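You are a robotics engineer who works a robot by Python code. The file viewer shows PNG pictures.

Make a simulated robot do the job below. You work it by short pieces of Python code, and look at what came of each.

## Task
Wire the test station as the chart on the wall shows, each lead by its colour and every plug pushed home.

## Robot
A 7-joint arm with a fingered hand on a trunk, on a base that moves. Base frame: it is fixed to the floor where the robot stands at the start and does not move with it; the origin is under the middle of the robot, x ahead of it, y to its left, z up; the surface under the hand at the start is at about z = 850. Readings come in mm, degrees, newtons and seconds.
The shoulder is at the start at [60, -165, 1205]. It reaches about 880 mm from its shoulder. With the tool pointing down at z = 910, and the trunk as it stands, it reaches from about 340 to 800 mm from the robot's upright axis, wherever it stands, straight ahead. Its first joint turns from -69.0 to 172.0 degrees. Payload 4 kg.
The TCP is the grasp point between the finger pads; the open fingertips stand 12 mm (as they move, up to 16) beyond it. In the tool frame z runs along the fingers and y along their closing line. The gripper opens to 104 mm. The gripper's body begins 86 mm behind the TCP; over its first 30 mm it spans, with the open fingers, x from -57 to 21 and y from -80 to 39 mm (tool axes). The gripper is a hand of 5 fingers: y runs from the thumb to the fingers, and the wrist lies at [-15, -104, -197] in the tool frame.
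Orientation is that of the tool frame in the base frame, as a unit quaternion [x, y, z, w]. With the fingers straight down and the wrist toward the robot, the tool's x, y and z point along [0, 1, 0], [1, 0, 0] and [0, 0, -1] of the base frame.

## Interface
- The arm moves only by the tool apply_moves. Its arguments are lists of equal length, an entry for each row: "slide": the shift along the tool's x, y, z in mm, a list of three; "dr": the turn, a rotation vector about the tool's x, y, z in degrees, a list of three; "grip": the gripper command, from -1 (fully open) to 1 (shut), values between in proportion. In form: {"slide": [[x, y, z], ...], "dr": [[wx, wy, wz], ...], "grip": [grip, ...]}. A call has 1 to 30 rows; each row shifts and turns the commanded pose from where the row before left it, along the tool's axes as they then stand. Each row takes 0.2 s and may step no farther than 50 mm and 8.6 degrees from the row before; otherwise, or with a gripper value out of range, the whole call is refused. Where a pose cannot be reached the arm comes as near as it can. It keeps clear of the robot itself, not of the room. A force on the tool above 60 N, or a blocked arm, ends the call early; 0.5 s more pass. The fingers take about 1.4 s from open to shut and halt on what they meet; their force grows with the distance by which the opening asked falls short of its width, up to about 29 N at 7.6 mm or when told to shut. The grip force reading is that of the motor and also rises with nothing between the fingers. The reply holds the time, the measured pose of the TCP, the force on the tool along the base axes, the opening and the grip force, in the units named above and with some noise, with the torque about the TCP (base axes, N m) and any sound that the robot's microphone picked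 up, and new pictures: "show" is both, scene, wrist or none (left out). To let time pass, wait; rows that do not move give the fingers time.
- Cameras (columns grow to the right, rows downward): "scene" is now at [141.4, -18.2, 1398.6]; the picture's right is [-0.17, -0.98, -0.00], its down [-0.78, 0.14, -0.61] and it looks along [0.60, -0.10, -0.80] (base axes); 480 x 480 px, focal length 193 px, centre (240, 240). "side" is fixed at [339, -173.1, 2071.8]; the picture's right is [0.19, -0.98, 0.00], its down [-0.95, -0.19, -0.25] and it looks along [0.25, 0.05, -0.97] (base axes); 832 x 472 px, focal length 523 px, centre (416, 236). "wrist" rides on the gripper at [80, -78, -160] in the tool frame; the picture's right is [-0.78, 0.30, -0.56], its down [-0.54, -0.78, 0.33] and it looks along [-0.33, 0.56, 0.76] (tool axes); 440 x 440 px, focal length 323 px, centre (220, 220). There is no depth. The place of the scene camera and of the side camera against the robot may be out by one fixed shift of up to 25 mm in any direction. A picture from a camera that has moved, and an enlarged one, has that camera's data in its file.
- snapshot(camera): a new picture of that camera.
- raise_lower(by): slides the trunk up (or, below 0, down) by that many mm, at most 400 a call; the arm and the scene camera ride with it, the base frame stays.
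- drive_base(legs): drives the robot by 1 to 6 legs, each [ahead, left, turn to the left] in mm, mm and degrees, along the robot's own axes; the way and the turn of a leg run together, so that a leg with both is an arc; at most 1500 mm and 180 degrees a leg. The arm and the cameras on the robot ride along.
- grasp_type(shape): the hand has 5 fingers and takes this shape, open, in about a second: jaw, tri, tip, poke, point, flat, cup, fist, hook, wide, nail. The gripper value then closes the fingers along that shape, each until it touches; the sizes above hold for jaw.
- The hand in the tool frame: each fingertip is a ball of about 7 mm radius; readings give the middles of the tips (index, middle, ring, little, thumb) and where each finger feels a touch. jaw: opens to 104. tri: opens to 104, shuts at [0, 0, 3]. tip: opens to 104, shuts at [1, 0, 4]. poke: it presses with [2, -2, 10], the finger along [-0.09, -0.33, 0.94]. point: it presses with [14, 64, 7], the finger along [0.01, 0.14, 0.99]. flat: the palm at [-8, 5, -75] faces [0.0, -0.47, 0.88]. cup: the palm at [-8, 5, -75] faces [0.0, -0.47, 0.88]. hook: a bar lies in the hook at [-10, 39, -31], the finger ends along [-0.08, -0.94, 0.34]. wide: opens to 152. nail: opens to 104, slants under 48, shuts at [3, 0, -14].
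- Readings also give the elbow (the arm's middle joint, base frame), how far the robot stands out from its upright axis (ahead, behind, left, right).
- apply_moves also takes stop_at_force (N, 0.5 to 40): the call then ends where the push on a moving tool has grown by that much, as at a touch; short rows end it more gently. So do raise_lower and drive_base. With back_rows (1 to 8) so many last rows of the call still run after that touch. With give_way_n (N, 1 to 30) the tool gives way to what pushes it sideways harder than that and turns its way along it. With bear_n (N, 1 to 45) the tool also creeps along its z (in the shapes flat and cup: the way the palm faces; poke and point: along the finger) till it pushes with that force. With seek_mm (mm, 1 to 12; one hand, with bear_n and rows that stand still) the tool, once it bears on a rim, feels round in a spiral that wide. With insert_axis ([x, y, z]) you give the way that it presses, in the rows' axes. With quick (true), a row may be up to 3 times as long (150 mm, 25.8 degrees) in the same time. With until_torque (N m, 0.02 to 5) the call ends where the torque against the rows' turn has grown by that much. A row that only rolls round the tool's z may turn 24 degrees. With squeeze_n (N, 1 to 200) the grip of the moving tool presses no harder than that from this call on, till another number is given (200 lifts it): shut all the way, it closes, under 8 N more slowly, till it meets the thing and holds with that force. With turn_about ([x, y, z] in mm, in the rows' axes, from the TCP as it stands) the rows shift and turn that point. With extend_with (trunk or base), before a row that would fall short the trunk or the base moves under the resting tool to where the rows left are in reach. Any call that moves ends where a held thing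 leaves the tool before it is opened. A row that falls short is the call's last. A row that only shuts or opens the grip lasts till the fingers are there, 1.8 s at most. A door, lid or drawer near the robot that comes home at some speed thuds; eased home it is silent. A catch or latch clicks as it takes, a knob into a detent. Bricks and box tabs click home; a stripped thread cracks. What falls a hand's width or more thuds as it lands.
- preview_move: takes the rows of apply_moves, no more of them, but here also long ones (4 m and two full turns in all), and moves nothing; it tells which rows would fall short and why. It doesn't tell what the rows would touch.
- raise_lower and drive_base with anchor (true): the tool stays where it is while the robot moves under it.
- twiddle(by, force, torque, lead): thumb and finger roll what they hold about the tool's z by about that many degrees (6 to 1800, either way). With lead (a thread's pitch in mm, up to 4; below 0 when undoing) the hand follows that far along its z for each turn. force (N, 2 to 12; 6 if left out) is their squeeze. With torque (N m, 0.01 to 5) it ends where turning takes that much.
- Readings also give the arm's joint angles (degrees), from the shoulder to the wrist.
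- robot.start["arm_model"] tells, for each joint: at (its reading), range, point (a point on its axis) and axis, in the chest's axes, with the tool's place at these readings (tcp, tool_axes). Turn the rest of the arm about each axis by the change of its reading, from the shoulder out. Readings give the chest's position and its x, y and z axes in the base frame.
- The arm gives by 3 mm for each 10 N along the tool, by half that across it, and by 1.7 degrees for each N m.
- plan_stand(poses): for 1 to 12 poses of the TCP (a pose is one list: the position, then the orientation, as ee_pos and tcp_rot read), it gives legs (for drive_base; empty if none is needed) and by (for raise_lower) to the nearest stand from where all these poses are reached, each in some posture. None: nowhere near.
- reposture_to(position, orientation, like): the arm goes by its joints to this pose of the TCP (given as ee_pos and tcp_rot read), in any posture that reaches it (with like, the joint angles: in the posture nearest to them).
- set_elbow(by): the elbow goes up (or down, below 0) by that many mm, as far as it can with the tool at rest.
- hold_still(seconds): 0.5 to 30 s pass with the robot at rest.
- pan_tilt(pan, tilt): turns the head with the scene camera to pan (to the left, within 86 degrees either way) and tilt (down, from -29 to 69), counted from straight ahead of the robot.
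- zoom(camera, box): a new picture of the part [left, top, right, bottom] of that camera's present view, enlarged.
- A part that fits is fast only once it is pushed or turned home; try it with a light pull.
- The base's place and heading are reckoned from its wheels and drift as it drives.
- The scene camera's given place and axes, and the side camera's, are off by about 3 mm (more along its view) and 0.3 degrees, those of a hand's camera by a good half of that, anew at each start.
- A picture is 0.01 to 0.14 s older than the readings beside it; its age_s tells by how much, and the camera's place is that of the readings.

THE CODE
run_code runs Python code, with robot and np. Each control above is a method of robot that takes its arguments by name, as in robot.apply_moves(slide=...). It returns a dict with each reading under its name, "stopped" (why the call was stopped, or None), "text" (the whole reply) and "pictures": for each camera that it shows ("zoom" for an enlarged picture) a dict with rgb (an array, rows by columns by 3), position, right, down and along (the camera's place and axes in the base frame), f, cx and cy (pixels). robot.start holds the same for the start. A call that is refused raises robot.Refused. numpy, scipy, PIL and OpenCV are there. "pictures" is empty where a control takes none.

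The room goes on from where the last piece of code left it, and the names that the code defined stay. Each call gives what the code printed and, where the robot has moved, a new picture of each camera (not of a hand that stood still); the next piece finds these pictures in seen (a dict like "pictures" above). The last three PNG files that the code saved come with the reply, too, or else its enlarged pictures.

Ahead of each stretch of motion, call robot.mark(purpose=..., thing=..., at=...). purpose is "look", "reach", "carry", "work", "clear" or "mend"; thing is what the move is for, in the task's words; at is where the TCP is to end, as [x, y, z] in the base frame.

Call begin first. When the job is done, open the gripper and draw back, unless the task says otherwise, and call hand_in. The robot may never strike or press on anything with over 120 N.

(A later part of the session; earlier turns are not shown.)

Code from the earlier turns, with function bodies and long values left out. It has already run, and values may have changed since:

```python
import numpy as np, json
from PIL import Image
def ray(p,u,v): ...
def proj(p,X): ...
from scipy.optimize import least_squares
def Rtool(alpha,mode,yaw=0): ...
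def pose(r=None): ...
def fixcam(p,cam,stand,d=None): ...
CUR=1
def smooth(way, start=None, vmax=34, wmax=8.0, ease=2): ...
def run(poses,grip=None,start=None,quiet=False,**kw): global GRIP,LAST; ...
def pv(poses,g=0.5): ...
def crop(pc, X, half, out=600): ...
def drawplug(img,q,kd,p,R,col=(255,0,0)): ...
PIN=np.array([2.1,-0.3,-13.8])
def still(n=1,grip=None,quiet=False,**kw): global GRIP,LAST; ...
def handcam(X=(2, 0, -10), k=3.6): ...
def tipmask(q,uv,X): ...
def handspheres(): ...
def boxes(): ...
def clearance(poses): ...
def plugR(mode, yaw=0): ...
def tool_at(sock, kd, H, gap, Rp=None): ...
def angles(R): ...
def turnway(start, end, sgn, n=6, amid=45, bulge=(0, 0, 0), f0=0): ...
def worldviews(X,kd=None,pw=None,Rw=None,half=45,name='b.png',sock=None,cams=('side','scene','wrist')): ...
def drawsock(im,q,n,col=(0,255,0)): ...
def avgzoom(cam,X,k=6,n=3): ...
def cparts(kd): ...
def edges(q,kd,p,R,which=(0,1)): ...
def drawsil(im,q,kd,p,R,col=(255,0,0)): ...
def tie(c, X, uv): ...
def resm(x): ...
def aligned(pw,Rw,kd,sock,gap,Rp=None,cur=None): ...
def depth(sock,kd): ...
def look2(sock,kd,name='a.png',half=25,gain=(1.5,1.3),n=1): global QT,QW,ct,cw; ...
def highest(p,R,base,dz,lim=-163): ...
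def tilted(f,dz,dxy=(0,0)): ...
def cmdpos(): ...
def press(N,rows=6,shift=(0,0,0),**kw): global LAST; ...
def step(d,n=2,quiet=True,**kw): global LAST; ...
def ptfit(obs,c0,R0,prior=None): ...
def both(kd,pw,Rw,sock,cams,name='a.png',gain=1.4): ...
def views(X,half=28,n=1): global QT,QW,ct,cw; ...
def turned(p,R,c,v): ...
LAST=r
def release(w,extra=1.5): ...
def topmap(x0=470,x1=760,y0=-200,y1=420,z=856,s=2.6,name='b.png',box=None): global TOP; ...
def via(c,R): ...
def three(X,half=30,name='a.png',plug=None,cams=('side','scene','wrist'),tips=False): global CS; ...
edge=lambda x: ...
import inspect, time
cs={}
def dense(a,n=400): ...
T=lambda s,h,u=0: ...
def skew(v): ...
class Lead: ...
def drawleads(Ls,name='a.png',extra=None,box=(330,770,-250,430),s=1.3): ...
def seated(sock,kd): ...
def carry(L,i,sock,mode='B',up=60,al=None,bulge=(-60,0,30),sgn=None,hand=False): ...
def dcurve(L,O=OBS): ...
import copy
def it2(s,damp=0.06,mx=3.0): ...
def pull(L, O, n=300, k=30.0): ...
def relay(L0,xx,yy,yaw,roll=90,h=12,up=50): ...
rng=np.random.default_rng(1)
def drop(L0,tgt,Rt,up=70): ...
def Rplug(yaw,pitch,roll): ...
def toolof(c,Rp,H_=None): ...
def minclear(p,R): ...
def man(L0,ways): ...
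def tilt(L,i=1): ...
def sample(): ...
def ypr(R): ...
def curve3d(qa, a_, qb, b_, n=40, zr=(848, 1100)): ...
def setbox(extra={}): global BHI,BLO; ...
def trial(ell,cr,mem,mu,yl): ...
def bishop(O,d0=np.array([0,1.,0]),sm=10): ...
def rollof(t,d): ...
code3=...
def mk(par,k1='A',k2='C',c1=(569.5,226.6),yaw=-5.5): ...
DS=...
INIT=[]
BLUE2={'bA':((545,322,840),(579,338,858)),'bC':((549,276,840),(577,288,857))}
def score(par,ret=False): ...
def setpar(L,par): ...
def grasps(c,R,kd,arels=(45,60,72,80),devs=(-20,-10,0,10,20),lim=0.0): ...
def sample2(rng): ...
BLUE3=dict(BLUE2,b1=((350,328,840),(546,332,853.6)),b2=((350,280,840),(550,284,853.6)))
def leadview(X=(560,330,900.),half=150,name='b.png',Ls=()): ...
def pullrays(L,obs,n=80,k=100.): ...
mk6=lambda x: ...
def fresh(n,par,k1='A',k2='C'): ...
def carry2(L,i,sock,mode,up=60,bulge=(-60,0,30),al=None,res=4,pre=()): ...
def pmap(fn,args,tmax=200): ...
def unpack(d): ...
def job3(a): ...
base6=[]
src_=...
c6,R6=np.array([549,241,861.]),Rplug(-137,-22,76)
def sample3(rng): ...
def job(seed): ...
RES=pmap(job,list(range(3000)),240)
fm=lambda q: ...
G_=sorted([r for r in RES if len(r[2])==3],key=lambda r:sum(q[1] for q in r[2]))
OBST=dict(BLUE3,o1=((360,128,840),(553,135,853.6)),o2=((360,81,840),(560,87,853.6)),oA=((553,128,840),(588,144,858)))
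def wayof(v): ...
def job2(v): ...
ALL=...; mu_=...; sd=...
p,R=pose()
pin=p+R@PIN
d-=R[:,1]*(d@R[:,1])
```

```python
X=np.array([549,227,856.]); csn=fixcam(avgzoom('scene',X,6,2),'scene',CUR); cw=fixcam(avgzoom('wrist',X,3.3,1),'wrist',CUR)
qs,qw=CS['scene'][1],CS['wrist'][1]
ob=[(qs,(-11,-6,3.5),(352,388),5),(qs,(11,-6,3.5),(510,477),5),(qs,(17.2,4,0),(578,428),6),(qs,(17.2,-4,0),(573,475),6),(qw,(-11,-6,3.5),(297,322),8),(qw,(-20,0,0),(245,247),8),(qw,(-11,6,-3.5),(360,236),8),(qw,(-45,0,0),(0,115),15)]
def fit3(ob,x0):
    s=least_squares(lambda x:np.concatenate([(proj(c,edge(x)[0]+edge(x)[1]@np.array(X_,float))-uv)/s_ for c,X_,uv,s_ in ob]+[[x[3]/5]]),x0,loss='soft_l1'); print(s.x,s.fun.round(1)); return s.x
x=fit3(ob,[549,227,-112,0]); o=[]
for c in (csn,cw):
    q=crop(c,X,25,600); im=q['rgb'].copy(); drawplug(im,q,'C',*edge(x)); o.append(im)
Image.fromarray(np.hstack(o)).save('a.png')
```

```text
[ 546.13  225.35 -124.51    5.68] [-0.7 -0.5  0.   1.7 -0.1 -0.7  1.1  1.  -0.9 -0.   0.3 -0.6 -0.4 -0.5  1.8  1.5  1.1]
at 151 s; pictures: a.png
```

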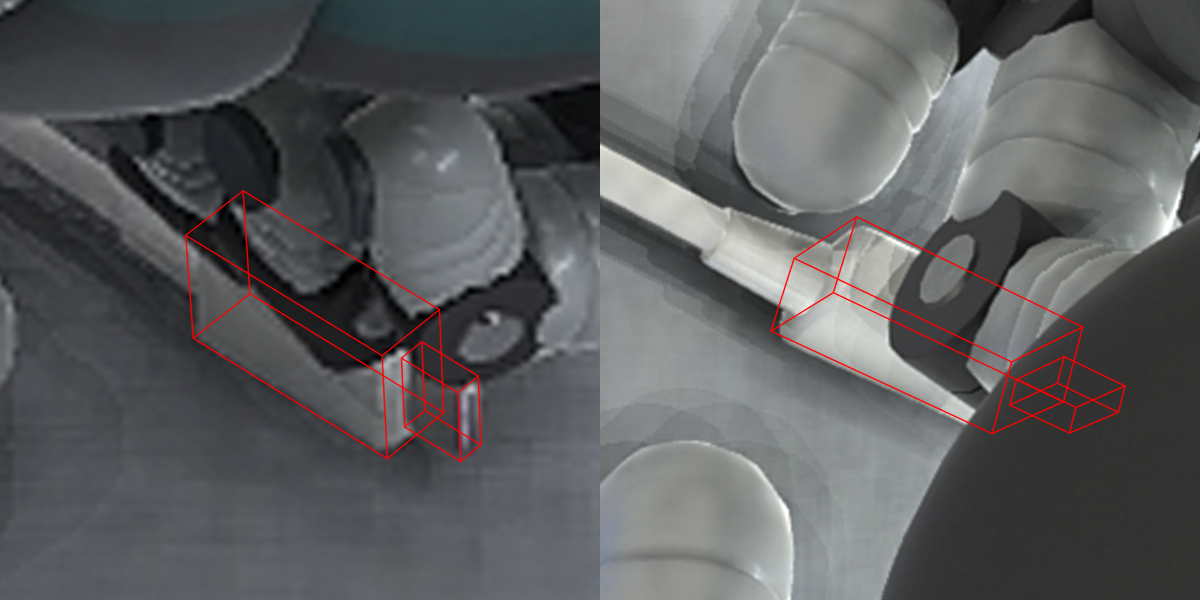

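```python
p,R=pose(); c7=np.array([546.6,225.5,856.2]); R7=Rplug(-123,0,90); Rt=Rtool(86,'TD',-123); g1=via(c7+[0,0,2.0],Rt); HF=(Rt.T@(c7-g1[0]),Rt.T@R7)
P=smooth([((p+g1[0])/2+[0,0,2.5],Rtool(93,'TD',-124)),g1],vmax=5,wmax=4,ease=1); run(P,stop_at_force=2.5)
still(1,grip=1,squeeze_n=6); print(LAST['text'][-400:])
p,R=pose()
P=smooth([(p+[0,0,12],R),toolof(np.array([520,200,888.]),Rplug(-127,0,88)),toolof(np.array([462,128,890.]),Rplug(-135,0,80))],vmax=16,wmax=6)
t_=pv(P,1); print(t_,clearance(P[3:]))
if LAST['gripper_width']>1 and t_.startswith('every'):
    robot.mark(purpose='mend',thing='white lead, small plug',at=P[-1][0].tolist())
    run(P); still(1)
    leadview((560,270,880),170)
```

```text
t 152.5 p [543.6, 221.0, 844.3] F [0.0, -0.2, 0.1] T [0.03, 0.0, 0.01] w 22.4 ff 0.0 q [103, 25, -114, 90, -109, 92, -63] el [383, -19, 1139]
   > joints allow a turn about the tool's z of: [100.0, -90.0]
   tips [2.6, 19.5, -14.0] [2.8, -18.6, -14.1]
   err [-1.59 -1.77 -0.28] [0.13 0.64 0.11]
t 154.2 p [543.6, 221.3, 844.1] F [-0.2, -0.7, -0.1] T [0.02, 0.0, 0.0] w 2.9 ff 6.1 q [103, 25, -114, 90, -109, 92, -63] el [383, -19, 1139]
   > mean force: [0.2, -0.1, 0.14]
   > touch: [[3.2, 0.8, -11.9], -, -, -, [1.4, -5.7, -12.9]]
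   > joints allow a turn about the tool's z of: [100.0, -90.0]
   tips [4.8, 6.0, -13.1] [3.2, -12.5, -16.4]
0, -109.2, 92.2, -63.2]
elbow: [383.0, -18.9, 1138.7]
joints allow a turn about the tool's z of: [100.0, -90.0]
trunk travel left (down, up): [-569.0, 341.0]
robot x, y, heading: [-61.0, 124.4, 20.3]
stands out: [649.0, 240.0, 240.0, 371.0]
chest position: [-57.2, 124.6, 1074.8]
chest axes: [[0.9373, 0.3485, -0.0031], [-0.3485, 0.9373, 0.0019], [0.0036, -0.0007, 1.0]]
head pan, tilt: [-10.0, 52.6]
every row is in reach {}
t 157.2 p [458.7, 129.1, 878.8] F [-0.7, 0.7, 0.2] T [0.01, 0.03, -0.02] w 2.7 ff 6.1 q [108, 44, -110, 112, -99, 100, -51] el [360, -137, 1151]
   > touch: [[2.4, 0.4, -12.4], -, -, -, [2.4, -5.3, -12.9]]
   > joints allow a turn about the tool's z of: [250.0, -100.0]
   tips [4.8, 6.0, -13.1] [3.2, -12.5, -16.4]
   err [0.08 2.04 0.3 ] [ 0.01 -0.33  0.35]
t 157.4 p [458.6, 129.1, 878.9] F [0.2, -0.2, 0.5] T [0.02, 0.0, -0.03] w 2.7 ff 6.1 q [108, 44, -110, 112, -99, 100, -51] el [358, -135, 1152]
   > mean force: [-0.17, 0.47, -0.07]
   > touch: [[3.1, 1.1, -11.8], -, -, -, [1.6, -5.1, -12.4]]
   > joints allow a turn about the tool's z of: [250.0, -100.0]
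   tips [4.8, 6.0, -13.1] [3.2, -12.5, -16.4]
at 157 s; pictures: scene, wrist, side, b.png
```

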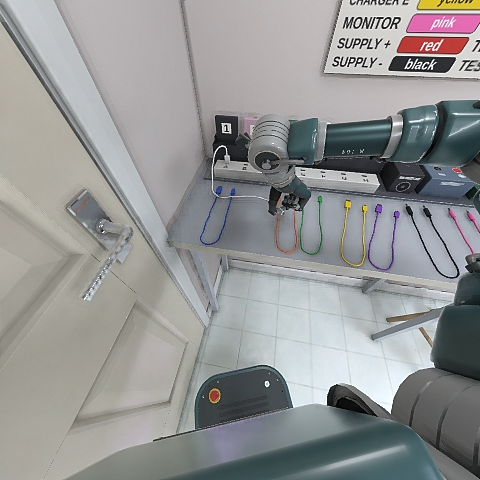

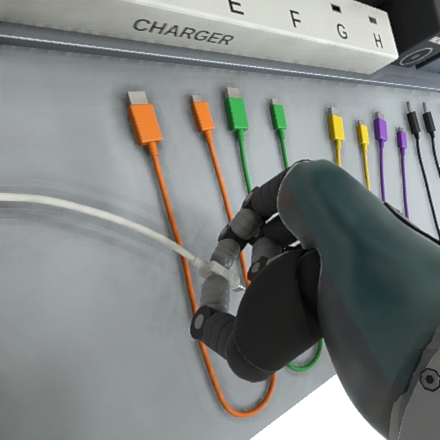

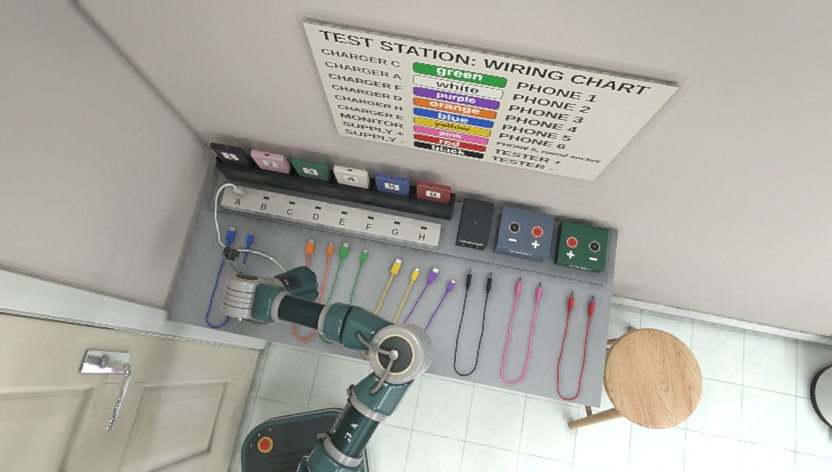

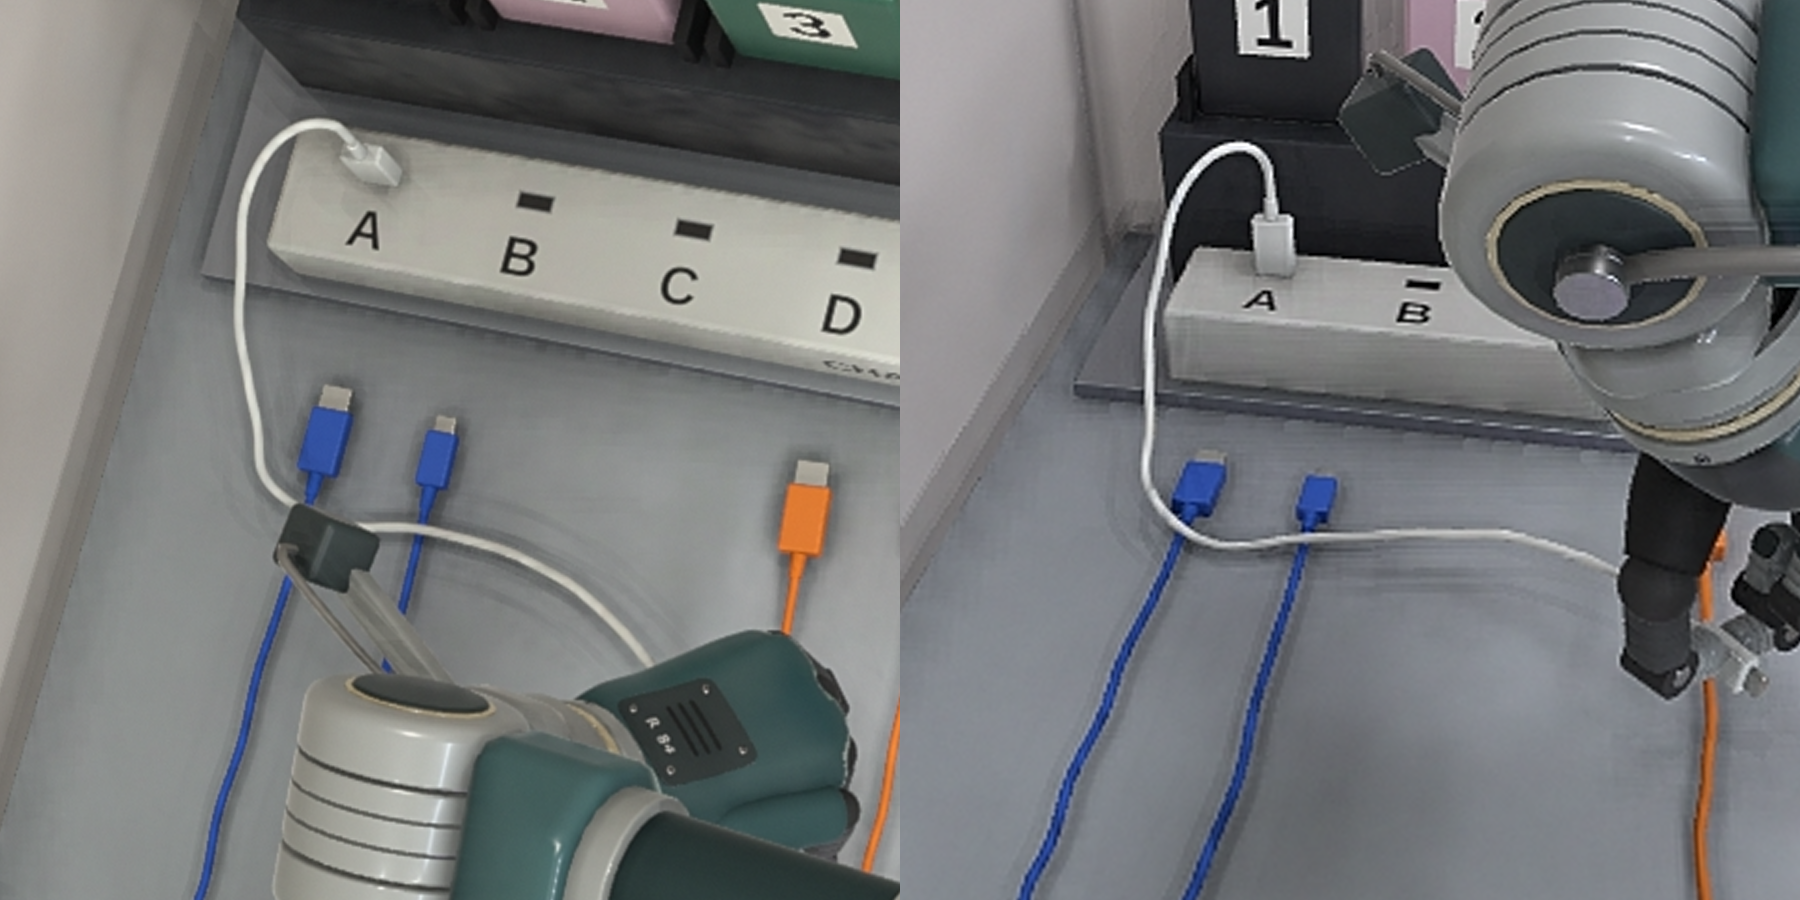

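```python
qa,qb=cs['sideq'],cs['sceneq']
ob8=[(qa,uv) for uv in [(325,123),(290,132),(260,162),(244,205),(240,270),(240,330),(250,390),(259,450),(272,487),(295,505),(365,526),(420,529),(480,543),(540,572),(600,613),(648,663)]]+[(qb,(u-900,v_)) for u,v_ in [(1245,147),(1210,156),(1180,195),(1162,260),(1151,330),(1149,410),(1148,470),(1160,510),(1190,537),(1235,547),(1300,540),(1380,536),(1450,534),(1510,536),(1570,552),(1617,572)]]
p,R=pose(); c8,R8=p+R@HF[0],R@HF[1]; base8=[]; setbox(OBST)
for L0 in base6:
    L=copy.deepcopy(L0); L.move(1,[(c7+[0,0,12],R7),(np.array([520,200,888.]),Rplug(-127,0,88)),(c8,R8)],res=4); L.relax(40); P0=L.P.copy(); d=pullrays(L,ob8,100); Pp=L.P.copy(); L.relax(60); c,R=L.plug(1)
    print('pred err',np.linalg.norm(P0-Pp,axis=1).max().round(),'drift',np.linalg.norm(L.P-Pp,axis=1).max().round(),'twist',(-L.Mo[-1]@R[:,0]/L.K[0]/L.l*200*57.3).round(),[int(ypr(R)[2]) for R in L.R[9:]]); base8.append(L)
print(Pp.round().astype(int).tolist()); setbox()
def wayof(v): return [(np.array(v[:3]),Rplug(*v[3:6])),(np.array(v[6:9]),Rplug(*v[9:12]))]
def job2(v):
    w=wayof(v); setbox(); P=smooth([toolof(*q) for q in w],start=toolof(c8,R8),vmax=25); cl=min(minclear(*q) for q in P[:-2]); ce=minclear(*P[-1])
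    pen=max(0,6-cl)*3*(cl<ce)+max(0,2-ce)*5+max(0,np.linalg.norm(v[:3]-[657,320,945])-325)*2+max(0,np.linalg.norm(v[6:9]-[657,320,945])-325)*2
    if pen>40: return 200+pen,v,None
    setbox(OBST); r_=[man(L0,w) for L0 in base8]; setbox()
    def loc(L):
        c,R=L.plug(1); y=ypr(R)[0]; y=y-360 if y>90 else y
        return 0.7*max(0,c[1]-240,178-c[1])+0.7*max(0,c[0]-550,385-c[0])+0.5*max(0,-170-y)+0.5*abs(ypr(R)[1])
    J=np.mean([tilt(L)+loc(L) for L in r_])+0.4*max(tilt(L) for L in r_)+pen+0.3*max(0,v[8]-872)
    return J,v,[fm(L.plug(1)) for L in r_]
mu_=np.array([445,135,885,-155,0,75,440,185,868,-175,-3,75.]); sd=np.array([40,25,12,20,12,18,45,20,6,18,10,14.]); ALL=[]
for gen in range(3):
    V=[mu_+sd*rng.normal(size=12) for i in range(200)]; R_=pmap(job2,V,80); ALL+=R_; ALL.sort(key=lambda r:r[0]); E_=np.array([r[1] for r in ALL[:8]]); mu_=E_.mean(0); sd=0.5*sd+0.5*E_.std(0); print(gen,len(R_),[round(r[0]) for r in ALL[:8]])
for r in ALL[:6]: print(round(r[0]),r[1].round().astype(int).tolist(),r[2])
print(mu_.round(),sd.round())
```

```text
pred err 46.0 drift 22.0 twist -21.0 [24, 48, 53, 59, 63, 67, 70, 73, 77, 80, 80]
pred err 13.0 drift 10.0 twist -7.0 [33, 60, 66, 70, 72, 74, 75, 77, 79, 80, 80]
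pred err 30.0 drift 31.0 twist 7.0 [-18, 67, 72, 75, 77, 78, 79, 80, 80, 80, 80]
[[657, 321, 908], [657, 321, 921], [657, 322, 945], [645, 334, 961], [623, 344, 959], [602, 346, 947], [584, 346, 932], [567, 346, 914], [552, 344, 896], [536, 343, 879], [529, 330, 860], [529, 307, 852], [531, 284, 858], [530, 261, 865], [526, 239, 872], [520, 216, 878], [512, 195, 884], [500, 175, 888], [486, 155, 890], [470, 138, 890]]
0 68 [33, 41, 42, 45, 52, 53, 54, 58]
1 68 [33, 37, 39, 41, 41, 42, 45, 46]
2 59 [26, 33, 33, 37, 37, 39, 39, 39]
26 [480, 118, 896, -150, 1, 54, 367, 186, 870, -189, 2, 84] [([376, 176, 854], [-145, 1, 1]), ([370, 173, 855], [-164, 2, 13]), ([385, 174, 854], [-137, 2, 4])]
33 [499, 127, 873, -172, -2, 94, 363, 200, 869, -188, -6, 81] [([368, 192, 854], [-162, 1, 2]), ([370, 189, 856], [-159, 3, 22]), ([380, 190, 855], [-141, 2, 14])]
33 [560, 148, 891, -158, -5, 56, 459, 188, 864, -182, -6, 79] [([461, 177, 854], [-166, 1, 2]), ([462, 173, 854], [-161, 2, 5]), ([459, 188, 856], [-163, 1, 142])]
37 [451, 114, 886, -170, 12, 85, 362, 204, 866, -184, -7, 80] [([366, 195, 854], [-176, 1, 3]), ([368, 192, 856], [-177, 3, 20]), ([377, 193, 855], [-144, 2, 13])]
37 [493, 141, 898, -132, 1, 58, 367, 185, 866, -169, -6, 80] [([374, 178, 854], [-154, 1, 2]), ([378, 178, 856], [-146, 3, 24]), ([389, 182, 855], [-136, 3, 16])]
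39 [446, 142, 900, -157, -4, 49, 367, 188, 868, -192, -13, 95] [([376, 178, 854], [-145, 1, 1]), ([373, 175, 855], [-159, 3, 19]), ([393, 182, 856], [-136, 3, 26])]
[ 474.  132.  890. -158.    0.   68.  376.  193.  866. -183.   -6.   82.] [41. 15.  9. 19.  7. 17. 32. 10.  3.  9.  6.  7.]
at 157 s; pictures: none, as the robot has not moved
```

```python
code4=code3.replace("e=Rot.from_matrix(s.Q).as_rotvec()-s.e0; Rm=s.R[:-1]@Rot.from_rotvec((e+s.e0)/2).as_matrix()",
"""w_=Rot.from_matrix(s.Q).as_rotvec(); e=w_-s.e0
    if s.form=='ball': e=(Rot.from_rotvec(-s.e0)*Rot.from_rotvec(w_)).as_rotvec(); Rm=s.R[1:]
    elif s.form=='ballp': e=(Rot.from_rotvec(w_)*Rot.from_rotvec(-s.e0)).as_rotvec(); Rm=s.R[:-1]
    else: Rm=s.R[:-1]@Rot.from_rotvec(w_*s.form).as_matrix()"""); assert code4!=code3
exec(code4); Lead.it=it; Lead.form=0.5
def rayerr(L,obs):
    O0=np.array([ray(q,*uv)[0] for q,uv in obs]); D=np.array([ray(q,*uv)[1] for q,uv in obs]); t=np.linspace(0,1,8)[:,None,None]; C=(L.P[1:-1]*(1-t)+L.P[2:]*t).reshape(-1,3)
    V=C[None]-O0[:,None]; t=(V*D[:,None]).sum(2); return np.linalg.norm(V-t[...,None]*D[:,None],axis=2).min(1)
L8=copy.deepcopy(base8[1]); pullrays(L8,ob8,60)
def score(par,form,ret=False):
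    ds=[];Ls=[]
    for L0,(O,hp,free) in zip(INIT,DS):
        L=copy.deepcopy(L0); setpar(L,par); L.form=form; setbox(BLUE2); pull(L,O,15,100.); L.ext=None; L.relax(40,0.03)
        if free: del L.hold[1]
        L.relax(70,0.03); d=np.sqrt((dcurve(L,O)**2).mean())
        if free: d+=0.15*np.linalg.norm(L.plug(1)[0]-hp[0])+0.2*abs(ypr(L.plug(1)[1])[2]-ypr(hp[1])[2])
        ds.append(d); Ls.append(L)
    L=copy.deepcopy(L8); setpar(L,par); L.form=form; setbox(OBST); pullrays(L,ob8,25); L.relax(110,0.03); ds.append(1.5*np.sqrt((rayerr(L,ob8)**2).mean())); Ls.append(L)
    setbox(); return (ds,Ls) if ret else sum(ds)
def job4(a): return (np.round(score(*a,ret=True)[0],1),)+a
A_=[((ell,cr,an,150,0.5,1),form) for form in (0.0,0.5,1.0,'ball','ballp') for ell in (65,78) for cr in (0.7,1.0,2.0,3.5) for an in (1.0,1.3)]
R_=pmap(job4,A_,200); R_.sort(key=lambda r:r[0].sum()); print(len(R_))
for r in R_[:16]: print(r[0].sum().round(1),*r)
for f in (0.0,0.5,1.0,'ball','ballp'): print([r for r in R_ if r[2]==f and r[1][2]==1][:1])
```

```text
80
22.9 [5.  4.6 5.5 3.3 4.5] (78, 2.0, 1.0, 150, 0.5, 1) 0.0
27.7 [5.6 6.  6.1 5.5 4.5] (65, 2.0, 1.3, 150, 0.5, 1) ball
28.0 [8.9 4.4 5.  5.4 4.3] (78, 2.0, 1.3, 150, 0.5, 1) 0.5
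28.2 [7.  4.3 7.6 5.1 4.2] (78, 2.0, 1.0, 150, 0.5, 1) ballp
29.4 [6.4 5.4 5.8 7.  4.8] (78, 1.0, 1.3, 150, 0.5, 1) 1.0
29.4 [6.1 5.9 5.6 6.1 5.7] (78, 1.0, 1.3, 150, 0.5, 1) ball
29.5 [5.4 7.5 5.9 5.6 5.1] (65, 1.0, 1.3, 150, 0.5, 1) 0.0
29.6 [6.  5.  6.8 5.1 6.7] (78, 2.0, 1.3, 150, 0.5, 1) ball
29.7 [6.2 7.3 5.9 6.  4.3] (65, 1.0, 1.3, 150, 0.5, 1) ball
29.7 [6.2 6.4 5.5 6.1 5.5] (78, 0.7, 1.3, 150, 0.5, 1) ball
29.8 [6.2 6.  5.5 4.1 8. ] (78, 1.0, 1.3, 150, 0.5, 1) 0.0
29.9 [6.3 6.  5.7 7.1 4.8] (78, 0.7, 1.3, 150, 0.5, 1) 1.0
30.2 [6.3 6.  5.5 6.2 6.2] (78, 1.0, 1.3, 150, 0.5, 1) 0.5
30.5 [6.5 7.4 6.1 6.2 4.3] (65, 1.0, 1.3, 150, 0.5, 1) 0.5
31.8 [7.9 7.8 6.  5.9 4.2] (65, 0.7, 1.3, 150, 0.5, 1) ball
31.9 [5.5 7.7 6.4 6.4 5.9] (65, 1.0, 1.3, 150, 0.5, 1) ballp
[(array([5. , 4.6, 5.5, 3.3, 4.5]), (78, 2.0, 1.0, 150, 0.5, 1), 0.0)]
[(array([11.5,  4.8, 10.9,  5.7, 10.4]), (78, 2.0, 1.0, 150, 0.5, 1), 0.5)]
[(array([13.8,  6.2,  8.8,  8.6, 12.6]), (78, 1.0, 1.0, 150, 0.5, 1), 1.0)]
[(array([16. ,  7.1,  8.2,  7.5, 14.2]), (78, 0.7, 1.0, 150, 0.5, 1), 'ball')]
[(array([7. , 4.3, 7.6, 5.1, 4.2]), (78, 2.0, 1.0, 150, 0.5, 1), 'ballp')]
at 157 s; pictures: none, as the robot has not moved
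```

```python
A_=[((ell,cr,1,mc,mu,1),0.0) for ell in (72,80,88) for cr in (1.5,2.0,3.0) for mc in (60,150,400) for mu in (0.3,0.5,0.9)]
R_=pmap(job4,A_,200); R_.sort(key=lambda r:r[0].sum()); print(len(R_))
for r in R_[:16]: print(r[0].sum().round(1),*r)
ds,Ls=score(R_[0][1],0.0,True); print([L.tell(1) for L in Ls])
```

```text
81
22.4 [4.2 5.6 3.9 3.8 4.9] (72, 2.0, 1, 150, 0.9, 1) 0.0
22.6 [4.3 5.6 3.9 3.9 4.9] (72, 2.0, 1, 60, 0.9, 1) 0.0
22.9 [5.3 4.6 5.4 3.2 4.4] (80, 2.0, 1, 150, 0.5, 1) 0.0
23.0 [4.2 4.8 6.1 3.1 4.8] (72, 2.0, 1, 150, 0.5, 1) 0.0
23.7 [4.2 5.6 3.9 5.1 4.9] (72, 2.0, 1, 400, 0.9, 1) 0.0
24.2 [4.4 4.8 6.1 4.1 4.8] (72, 2.0, 1, 60, 0.5, 1) 0.0
24.2 [4.4 5.4 6.2 3.5 4.7] (72, 2.0, 1, 150, 0.3, 1) 0.0
24.2 [5.3 5.5 5.4 3.6 4.4] (80, 2.0, 1, 150, 0.9, 1) 0.0
24.4 [5.3 5.5 5.4 3.8 4.4] (80, 2.0, 1, 60, 0.9, 1) 0.0
24.7 [5.3 4.6 5.4 5.  4.4] (80, 2.0, 1, 400, 0.5, 1) 0.0
24.8 [4.2 4.8 6.2 4.8 4.8] (72, 2.0, 1, 400, 0.5, 1) 0.0
24.9 [6.5 4.6 5.4 4.  4.4] (80, 2.0, 1, 60, 0.5, 1) 0.0
25.0 [6.  4.6 5.4 3.4 5.6] (88, 2.0, 1, 150, 0.5, 1) 0.0
25.3 [5.  5.2 5.6 5.1 4.4] (80, 2.0, 1, 400, 0.3, 1) 0.0
25.4 [4.1 5.4 6.2 5.  4.7] (72, 2.0, 1, 400, 0.3, 1) 0.0
25.4 [5.6 5.2 5.6 4.6 4.4] (80, 2.0, 1, 150, 0.3, 1) 0.0
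['c [541. 196. 856.] yaw -112 pitch 0 roll 89', 'c [476. 314. 895.] yaw -60 pitch 0 roll 128', 'c [476. 256. 891.] yaw -86 pitch 0 roll 138', 'c [502. 236. 856.] yaw -127 pitch 1 roll 99', 'c [462. 130. 890.] yaw -135 pitch -0 roll 80']
at 157 s; pictures: none, as the robot has not moved
```

```python
Lead.form=0.0; ENS=[(74,2,1,150,0.8,1),(78,2,1,70,0.5,1),(74,2,1,300,0.55,1)]
base8=[]; setbox(OBST)
for par in ENS:
    L=copy.deepcopy(L8); L.form=0.0; setpar(L,par); pullrays(L,ob8,40); L.relax(80); c,R=L.plug(1); print('twist',(-L.Mo[-1]@R[:,0]/L.K[0]/L.l*200*57.3).round(),[int(ypr(R)[2]) for R in L.R[9:]]); base8.append(L)
setbox()
mu_=np.array([460,135,885,-150,0,70,430,190,867,-170,-3,78.]); sd=np.array([55,30,15,25,14,20,55,22,6,22,10,14.]); ALL=[]
for gen in range(3):
    V=[mu_+sd*rng.normal(size=12) for i in range(200)]; R_=pmap(job2,V,80); ALL+=R_; ALL.sort(key=lambda r:r[0]); E_=np.array([r[1] for r in ALL[:8]]); mu_=E_.mean(0); sd=0.5*sd+0.5*E_.std(0); print(gen,len(R_),[round(r[0]) for r in ALL[:8]])
for r in ALL[:8]: print(round(r[0]),r[1].round().astype(int).tolist(),r[2])
print(mu_.round(),sd.round())
```

```text
twist -7.0 [23, 53, 62, 67, 70, 72, 74, 76, 78, 80, 80]
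twist -3.0 [21, 55, 64, 69, 72, 74, 76, 77, 79, 80, 80]
twist -7.0 [22, 53, 61, 66, 70, 72, 74, 76, 79, 80, 80]
0 76 [45, 46, 46, 46, 47, 47, 47, 48]
1 67 [40, 40, 42, 42, 43, 43, 43, 43]
2 44 [34, 38, 39, 39, 40, 40, 40, 41]
34 [547, 103, 887, -142, -8, 53, 465, 197, 870, -190, -5, 89] [([463, 181, 854], [175, 1, 3]), ([473, 141, 856], [-158, 4, 24]), ([463, 185, 854], [172, 1, 2])]
38 [485, 93, 897, -158, -7, 80, 415, 193, 873, -194, 8, 95] [([415, 178, 855], [-178, 2, 13]), ([422, 169, 857], [-174, 5, 34]), ([415, 181, 854], [178, 1, 3])]
39 [527, 76, 875, -158, -6, 81, 441, 227, 873, -146, -4, 92] [([437, 211, 854], [159, 1, 5]), ([439, 169, 857], [-176, 4, 30]), ([438, 211, 854], [159, 1, 2])]
39 [576, 83, 880, -184, -8, 87, 449, 189, 863, -164, -7, 86] [([450, 177, 854], [172, 2, 7]), ([463, 149, 857], [-173, 4, 29]), ([451, 179, 854], [172, 1, 2])]
40 [492, 115, 873, -156, -2, 91, 409, 201, 877, -170, 7, 77] [([409, 191, 855], [180, 2, 15]), ([415, 181, 857], [-176, 5, 37]), ([409, 192, 854], [179, 1, 3])]
40 [555, 78, 903, -172, -41, 58, 484, 191, 867, -195, 6, 92] [([482, 178, 854], [167, 1, 3]), ([500, 135, 856], [-164, 4, 26]), ([482, 180, 854], [164, 1, 2])]
40 [474, 105, 884, -143, 1, 63, 385, 196, 868, -164, 6, 91] [([388, 189, 856], [-172, 3, 23]), ([399, 182, 857], [-173, 5, 40]), ([388, 188, 854], [-172, 1, 3])]
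41 [548, 95, 887, -154, -31, 53, 446, 207, 863, -165, 11, 82] [([443, 204, 854], [159, 2, 8]), ([455, 163, 857], [180, 4, 29]), ([444, 204, 854], [158, 1, 2])]
[ 525.   93.  886. -158.  -13.   71.  437.  200.  869. -174.    3.   88.] [38. 15. 11. 17. 15. 14. 34. 17.  5. 18.  9.  8.]
at 157 s; pictures: none, as the robot has not moved
```

```python
mu_=np.array([540,75,885,-150,-10,70,455,205,865,-185,0,84.]); sd=np.array([35,25,12,22,12,18,35,18,5,18,8,10.])
for gen in range(3):
    V=[mu_+sd*rng.normal(size=12) for i in range(200)]; R_=pmap(job2,V,85); ALL+=R_; ALL.sort(key=lambda r:r[0]); E_=np.array([r[1] for r in ALL[:8]]); mu_=E_.mean(0); sd=0.5*sd+0.5*E_.std(0); print(gen,len(R_),[round(r[0]) for r in ALL[:8]])
for r in ALL[:8]:
    P=smooth([toolof(*q) for q in wayof(r[1])],vmax=20); print(round(r[0]),r[1].round().astype(int).tolist(),r[2],pv(P,1)[:60])
print(mu_.round(),sd.round())
```

```text
0 52 [34, 38, 38, 39, 39, 39, 40, 40]
1 41 [34, 38, 38, 38, 39, 39, 39, 39]
2 36 [34, 36, 38, 38, 38, 38, 38, 38]
34 [547, 103, 887, -142, -8, 53, 465, 197, 870, -190, -5, 89] [([463, 181, 854], [175, 1, 3]), ([473, 141, 856], [-158, 4, 24]), ([463, 185, 854], [172, 1, 2])] every row is in reach
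36 [511, 115, 902, -164, -9, 75, 428, 198, 872, -167, -7, 89] [([429, 185, 854], [175, 2, 9]), ([436, 168, 857], [-175, 5, 31]), ([429, 186, 854], [174, 1, 2])] every row is in reach
38 [545, 113, 894, -151, -3, 59, 416, 203, 864, -182, 3, 95] [([417, 191, 855], [-180, 2, 13]), ([420, 186, 857], [-178, 5, 35]), ([416, 192, 854], [178, 1, 3])] every row is in reach
38 [489, 103, 885, -195, -11, 71, 439, 207, 864, -202, 7, 97] [([436, 192, 854], [171, 2, 6]), ([443, 162, 857], [-172, 4, 31]), ([436, 195, 854], [166, 1, 2])] every row is in reach
38 [485, 93, 897, -158, -7, 80, 415, 193, 873, -194, 8, 95] [([415, 178, 855], [-178, 2, 13]), ([422, 169, 857], [-174, 5, 34]), ([415, 181, 854], [178, 1, 3])] every row is in reach
38 [497, 98, 870, -182, -5, 75, 407, 193, 872, -190, 2, 87] [([409, 180, 855], [-177, 2, 15]), ([416, 171, 857], [-174, 5, 35]), ([408, 182, 854], [179, 1, 3])] every row is in reach
38 [500, 71, 877, -165, -11, 80, 440, 198, 869, -178, 9, 93] [([439, 187, 854], [174, 2, 7]), ([448, 155, 857], [-168, 4, 32]), ([439, 188, 854], [173, 1, 2])] every row is in reach
38 [513, 102, 880, -177, 4, 61, 410, 197, 865, -218, 10, 93] [([406, 181, 855], [-177, 2, 15]), ([413, 173, 857], [-175, 5, 35]), ([406, 183, 854], [178, 1, 3])] every row is in reach
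[ 511.  100.  887. -167.   -6.   69.  427.  198.  869. -190.    3.   92.] [26. 16.  9. 16.  6. 12. 22.  9.  4. 18.  6.  5.]
at 157 s; pictures: scene, wrist, side
```

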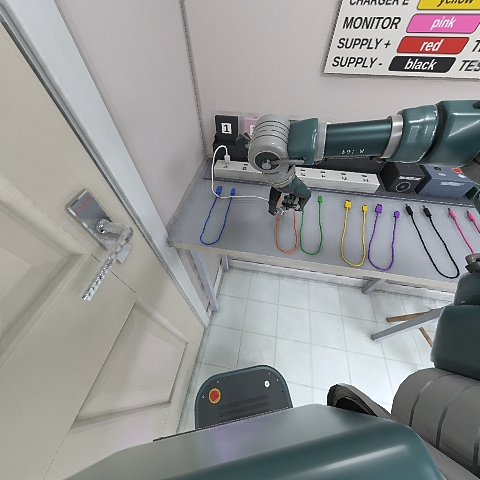

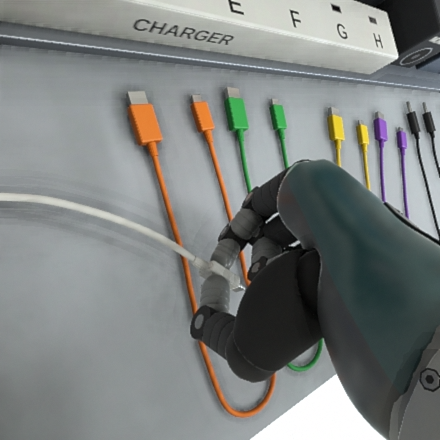

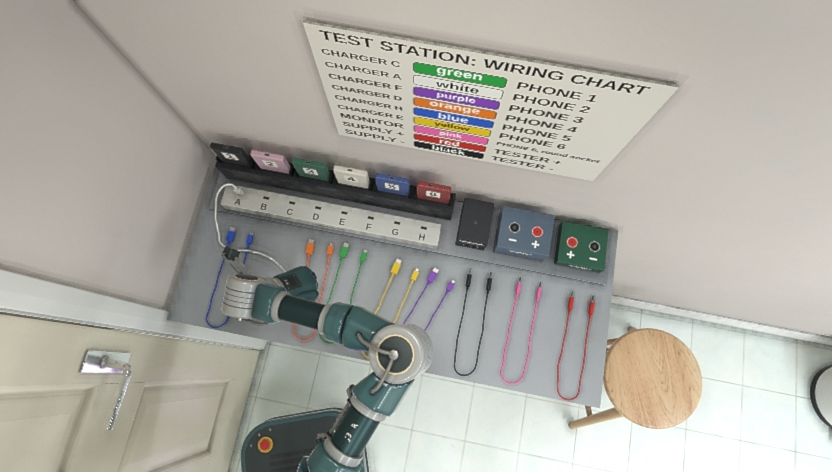

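```python
def job5(seed):
    rng=np.random.default_rng(seed); setbox()
    while True:
        v=np.r_[rng.uniform(400,620),rng.uniform(10,200),rng.uniform(870,940),rng.uniform(-200,-70),rng.uniform(-30,20),rng.uniform(30,110),rng.uniform(360,580),rng.uniform(60,270),rng.uniform(860,875),rng.uniform(-250,-90),rng.uniform(-10,10),rng.uniform(65,100)]
        w=wayof(v)
        if max(np.linalg.norm(q[0]-[657,320,945]) for q in w)<345 and minclear(*toolof(*w[0]))>5 and minclear(*toolof(*w[1]))>1: break
    setbox(BLUE3); L=man(base8[1],w); setbox(); return tilt(L),v,fm(L.plug(1)),L.P[10]
R_=pmap(job5,list(range(2000)),200); R_.sort(key=lambda r:r[0]); print(len(R_))
for r in R_[:25]: print(round(r[0]),r[1].round().astype(int).tolist(),r[2],r[3].round())
```

```text
319
0 [546, 96, 905, -163, 7, 55, 448, 262, 862, -93, 2, 79] ([405, 295, 854], [-148, 2, 0]) [599. 356. 852.]
1 [566, 81, 917, -134, -11, 46, 385, 254, 867, -102, 6, 89] ([366, 267, 854], [-149, 1, 179]) [579. 277. 852.]
1 [578, 101, 924, -124, 0, 83, 390, 258, 863, -154, 2, 89] ([388, 263, 855], [-179, -6, 179]) [578. 310. 851.]
2 [570, 93, 930, -109, -25, 108, 527, 225, 862, -178, -3, 97] ([520, 162, 854], [-143, 1, 178]) [557. 318. 852.]
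6 [545, 100, 900, -147, -26, 77, 563, 237, 868, -184, 7, 77] ([609, 155, 856], [-100, -8, -174]) [533. 255. 854.]
14 [574, 21, 891, -188, -15, 36, 567, 233, 867, -225, -6, 83] ([599, 133, 860], [-110, -29, -164]) [566. 264. 852.]
15 [535, 81, 908, -165, -20, 106, 400, 263, 874, -243, 8, 76] ([399, 289, 855], [-162, 1, 15]) [604. 292. 853.]
17 [590, 173, 927, -166, -26, 106, 495, 61, 874, -92, -4, 93] ([513, 71, 856], [-126, 4, 17]) [574. 274. 853.]
17 [551, 99, 929, -156, -10, 43, 454, 213, 864, -196, -6, 82] ([460, 173, 856], [-179, 4, 17]) [565. 297. 861.]
22 [586, 41, 909, -152, -19, 61, 454, 188, 871, -248, -5, 86] ([453, 147, 856], [-177, 4, 22]) [561. 275. 856.]
24 [596, 44, 933, -81, -13, 91, 489, 265, 873, -224, -4, 74] ([479, 155, 856], [-170, 4, 24]) [556. 295. 863.]
25 [608, 78, 925, -123, -15, 104, 551, 136, 875, -214, 6, 89] ([554, 109, 856], [-117, 5, 25]) [578. 320. 853.]
25 [587, 104, 897, -177, -25, 92, 533, 243, 865, -231, 2, 91] ([525, 141, 856], [-157, 4, 25]) [557. 292. 863.]
25 [602, 109, 930, -170, -4, 81, 477, 206, 861, -125, -5, 98] ([492, 139, 856], [-160, 4, 25]) [554. 295. 863.]
25 [607, 107, 938, -189, 0, 60, 536, 97, 873, -163, 8, 82] ([566, 97, 856], [-116, 5, 25]) [571. 305. 855.]
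26 [582, 70, 934, -105, -10, 78, 384, 183, 863, -116, -5, 77] ([392, 199, 856], [-153, 1, 154]) [592. 292. 851.]
27 [491, 172, 937, -123, 12, 83, 503, 133, 871, -181, -2, 75] ([512, 115, 856], [-136, 4, 27]) [539. 304. 865.]
28 [542, 112, 915, -158, -13, 78, 528, 130, 872, -226, 10, 91] ([526, 94, 857], [-134, 4, 28]) [552. 285. 860.]
28 [513, 191, 880, -77, -14, 64, 542, 146, 868, -246, 5, 84] ([532, 105, 857], [-139, 4, 28]) [553. 284. 861.]
28 [603, 116, 929, -131, -18, 51, 568, 104, 860, -150, -3, 81] ([579, 107, 857], [-109, 5, 28]) [581. 321. 853.]
28 [529, 92, 928, -153, 1, 41, 461, 251, 871, -102, 6, 91] ([441, 250, 856], [169, -1, -152]) [577. 321. 852.]
29 [535, 107, 936, -197, -29, 55, 448, 136, 860, -182, -7, 89] ([455, 124, 857], [-158, 4, 29]) [549. 286. 859.]
29 [561, 142, 936, -192, 5, 104, 465, 131, 869, -133, -8, 69] ([481, 120, 857], [-154, 5, 30]) [562. 286. 859.]
30 [584, 142, 885, -184, -11, 90, 522, 147, 870, -118, -9, 84] ([546, 109, 857], [-125, 4, 30]) [536. 300. 867.]
30 [572, 75, 876, -170, -14, 99, 496, 152, 871, -109, -6, 69] ([509, 124, 857], [-149, 4, 30]) [549. 293. 864.]
at 157 s; pictures: none, as the robot has not moved
```

```python
mu_=np.array([575,85,925,-120,-10,100,430,240,863,-160,0,92.]); sd=np.array([22,25,15,22,14,22,40,18,3,25,6,6.]); ALL=[]
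for gen in range(3):
    V=[mu_+sd*rng.normal(size=12) for i in range(200)]; R_=pmap(job2,V,90); ALL+=R_; ALL.sort(key=lambda r:r[0]); E_=np.array([r[1] for r in ALL[:7]]); mu_=E_.mean(0); sd=0.5*sd+0.5*E_.std(0); print(gen,len(R_),[round(r[0]) for r in ALL[:8]])
for r in ALL[:8]:
    P=smooth([toolof(*q) for q in wayof(r[1])],vmax=20); print(round(r[0]),r[1].round().astype(int).tolist(),r[2],pv(P,1)[:60])
print(mu_.round(),sd.round(),job2(mu_))
setbox(OBST); w=wayof(mu_); Ls=[]
for L0 in base8[:2]:
    L=copy.deepcopy(L0); L.move(1,w[:1],res=4); L.relax(30); Ls.append(L); Ls.append(man(L,w[1:]))
setbox(); drawleads(Ls,'a.png',box=(340,770,20,440),s=1.3)
```

```text
0 53 [22, 22, 25, 31, 36, 41, 44, 46]
1 50 [9, 21, 22, 22, 22, 25, 26, 26]
2 49 [7, 9, 13, 14, 17, 18, 19, 21]
7 [611, 68, 954, -114, -17, 93, 441, 233, 865, -130, 0, 90] [([434, 239, 854], [-147, 0, 179]), ([449, 248, 854], [-149, 0, 175]), ([436, 241, 854], [-144, 0, 178])] every row is in reach
9 [620, 86, 936, -155, -17, 96, 433, 233, 864, -146, -1, 100] [([431, 237, 854], [-166, 0, 179]), ([450, 249, 854], [-151, 1, 172]), ([430, 240, 854], [-152, 1, 178])] every row is in reach
13 [620, 90, 927, -154, -8, 72, 378, 236, 866, -125, 2, 90] [([373, 241, 854], [-146, 0, 180]), ([370, 246, 854], [-162, 1, 179]), ([369, 240, 854], [-159, 1, 179])] every row is in reach
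14 [593, 71, 924, -162, -17, 84, 519, 246, 865, -140, -1, 79] [([510, 221, 854], [142, 2, 5]), ([503, 174, 854], [-173, 0, -180]), ([516, 211, 854], [-140, 1, 3])] every row is in reach
17 [614, 73, 923, -161, -10, 76, 422, 233, 864, -141, 10, 82] [([413, 245, 854], [-169, 0, 178]), ([415, 266, 854], [-146, 1, 2]), ([417, 245, 854], [162, 0, -177])] every row is in reach
18 [596, 77, 933, -142, -10, 81, 426, 245, 863, -112, -3, 90] [([418, 248, 854], [-139, 0, 179]), ([415, 245, 855], [177, -3, 167]), ([421, 249, 854], [-140, 0, 178])] every row is in reach
19 [597, 80, 941, -120, -12, 62, 428, 244, 862, -145, -3, 85] [([429, 245, 854], [-176, 1, -178]), ([445, 260, 855], [-153, 0, 169]), ([426, 251, 854], [-161, 0, 179])] every row is in reach
21 [611, 62, 937, -120, -9, 75, 415, 247, 864, -163, 1, 88] [([413, 254, 854], [-173, 0, 179]), ([440, 262, 855], [-154, 0, 169]), ([413, 256, 854], [-165, 0, 178])] every row is in reach
[ 607.   78.  934. -144.  -13.   80.  435.  239.  864. -134.    1.   88.] [13. 11. 10. 21.  6. 15. 33.  8.  2. 17.  6.  6.] (np.float64(11.86729935380837), array([ 607.25,   77.88,  933.97, -143.97,  -12.98,   80.45,  435.42,  238.71,  864.09, -134.26,    0.53,   88.05]), [([431, 242, 854], [-166, 0, 180]), ([449, 254, 855], [-151, 0, 171]), ([430, 245, 854], [-154, 0, 179])])
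at 157 s; pictures: scene, wrist, side, a.png
```

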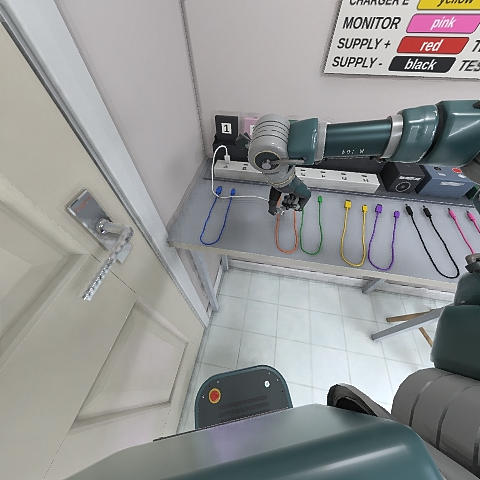

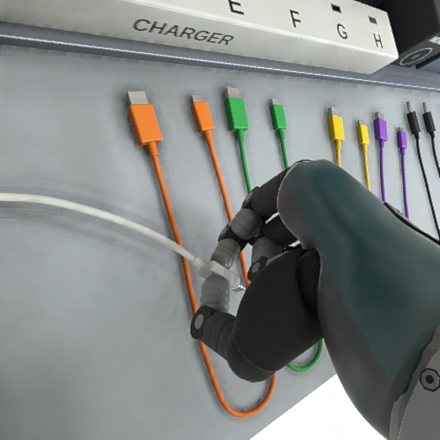

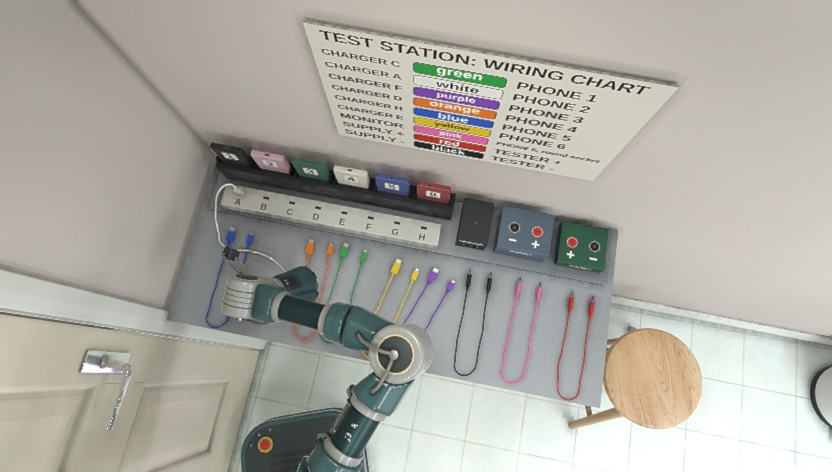

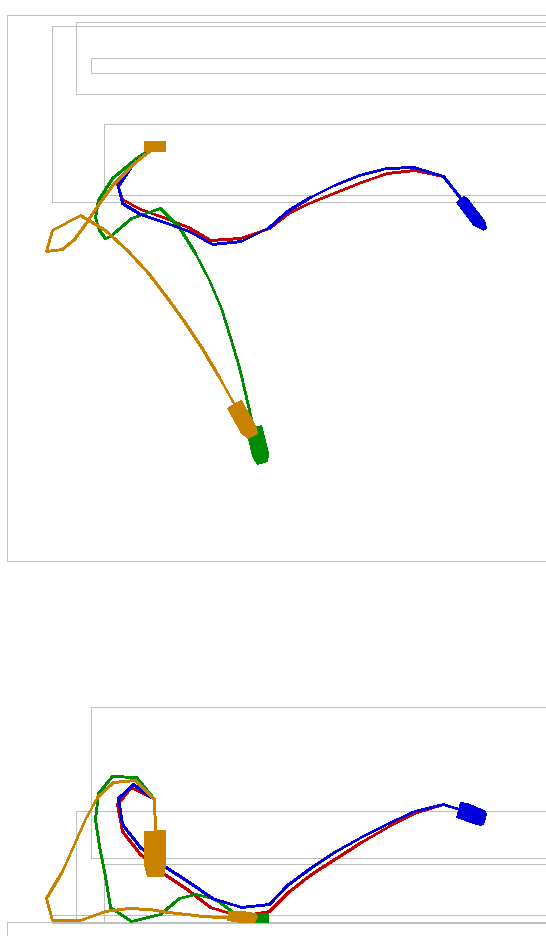

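```python
CAB={k:v for k,v in OBST.items() if k in ('b1','b2','o1','o2')}
def job6(a):
    v,i,ob=a; setbox((OBST,CAB,{})[ob]); L=man(base8[i],wayof(v)); setbox(); return a[1:],fm(L.plug(1)),L.P[10].round()
for v in (ALL[0][1],ALL[1][1],mu_):
    print(v.round()); 
    for r in sorted(pmap(job6,[(v,i,ob) for i in range(3) for ob in (1,2)],60),key=lambda r:r[0]): print('   ',r)
```

```text
[ 611.   68.  954. -114.  -17.   93.  441.  233.  865. -130.   -0.   90.]
    ((0, 1), ([434, 238, 854], [-148, 0, 179]), array([612., 348., 851.]))
    ((0, 2), ([434, 238, 854], [-148, 0, 179]), array([612., 347., 851.]))
    ((1, 1), ([450, 248, 854], [-149, 0, 174]), array([591., 395., 852.]))
    ((1, 2), ([456, 251, 854], [-148, 2, 176]), array([593., 402., 852.]))
    ((2, 1), ([436, 241, 854], [-144, 0, 178]), array([611., 371., 852.]))
    ((2, 2), ([436, 241, 854], [-145, 1, 178]), array([611., 371., 852.]))
[ 620.   86.  936. -155.  -17.   96.  433.  233.  864. -146.   -1.  100.]
    ((0, 1), ([431, 237, 854], [-166, 0, 179]), array([597., 342., 851.]))
    ((0, 2), ([431, 237, 854], [-166, 0, 179]), array([597., 342., 851.]))
    ((1, 1), ([450, 249, 854], [-151, 1, 172]), array([598., 393., 852.]))
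    ((1, 2), ([454, 252, 854], [-149, 2, 176]), array([597., 398., 852.]))
    ((2, 1), ([430, 240, 854], [-151, 0, 178]), array([602., 365., 852.]))
    ((2, 2), ([430, 240, 854], [-151, 1, 178]), array([602., 365., 852.]))
[ 607.   78.  934. -144.  -13.   80.  435.  239.  864. -134.    1.   88.]
    ((0, 1), ([432, 242, 854], [-164, 0, 179]), array([594., 353., 851.]))
    ((0, 2), ([432, 242, 854], [-164, 0, 179]), array([594., 353., 851.]))
    ((1, 1), ([449, 254, 855], [-151, 0, 171]), array([593., 399., 852.]))
    ((1, 2), ([452, 257, 854], [-150, 2, 176]), array([594., 403., 852.]))
    ((2, 1), ([431, 246, 854], [-146, 0, 178]), array([598., 380., 852.]))
    ((2, 2), ([431, 247, 854], [-146, 1, 178]), array([598., 380., 852.]))
at 157 s; pictures: none, as the robot has not moved
```

```python
v=np.array([612,75,946,-128,-17,94,438,233,863,-136,0,92.]); w=wayof(v); setbox(OBST); Ls=[]
for L0 in base8:
    L=copy.deepcopy(L0); L.move(1,w[:1],res=3); L.relax(40); Ls.append(L); print(fm(man(L,w[1:]).plug(1)))
setbox()
P=smooth([toolof(*w[0])],vmax=20,wmax=6); t_=pv(P,1); print(t_,clearance(P))
robot.mark(purpose='mend',thing='white lead, small plug',at=P[-1][0].tolist())
run(P,stop_at_force=None) if False else run(P); still(1)
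leadview((590,240,890),170,Ls=Ls[:1])
```

```text
([432, 239, 854], [-149, 0, 179])
([450, 250, 855], [-151, 1, 170])
([434, 240, 854], [-145, 0, 178])
every row is in reach {}
t 160.2 p [614.9, 72.1, 933.8] F [-0.5, 0.4, -0.2] T [0.0, 0.03, -0.02] w 3.0 ff 5.8 q [112, 52, -112, 102, -121, 86, -66] el [337, -182, 1149]
   > touch: [[2.7, 0.9, -10.9], -, -, -, [2.2, -4.7, -14.2]]
   > joints allow a turn about the tool's z of: [270.0, -80.0]
   tips [4.4, 6.6, -14.5] [3.3, -12.0, -15.5]
   err [ 1.74 -2.58 -0.24] [-0.17  0.02 -0.47]
t 160.4 p [614.8, 72.1, 933.7] F [-0.6, -0.5, -0.2] T [0.02, 0.01, -0.01] w 3.0 ff 5.7 q [112, 52, -112, 102, -121, 86, -66] el [336, -178, 1152]
   > mean force: [0.27, 0.01, 0.16]
   > touch: [[2.2, 0.8, -10.8], -, -, -, [1.8, -6.4, -13.9]]
   > joints allow a turn about the tool's z of: [270.0, -80.0]
   tips [4.4, 6.6, -14.5] [3.3, -12.0, -15.5]
at 160 s; pictures: scene, wrist, side, b.png
```

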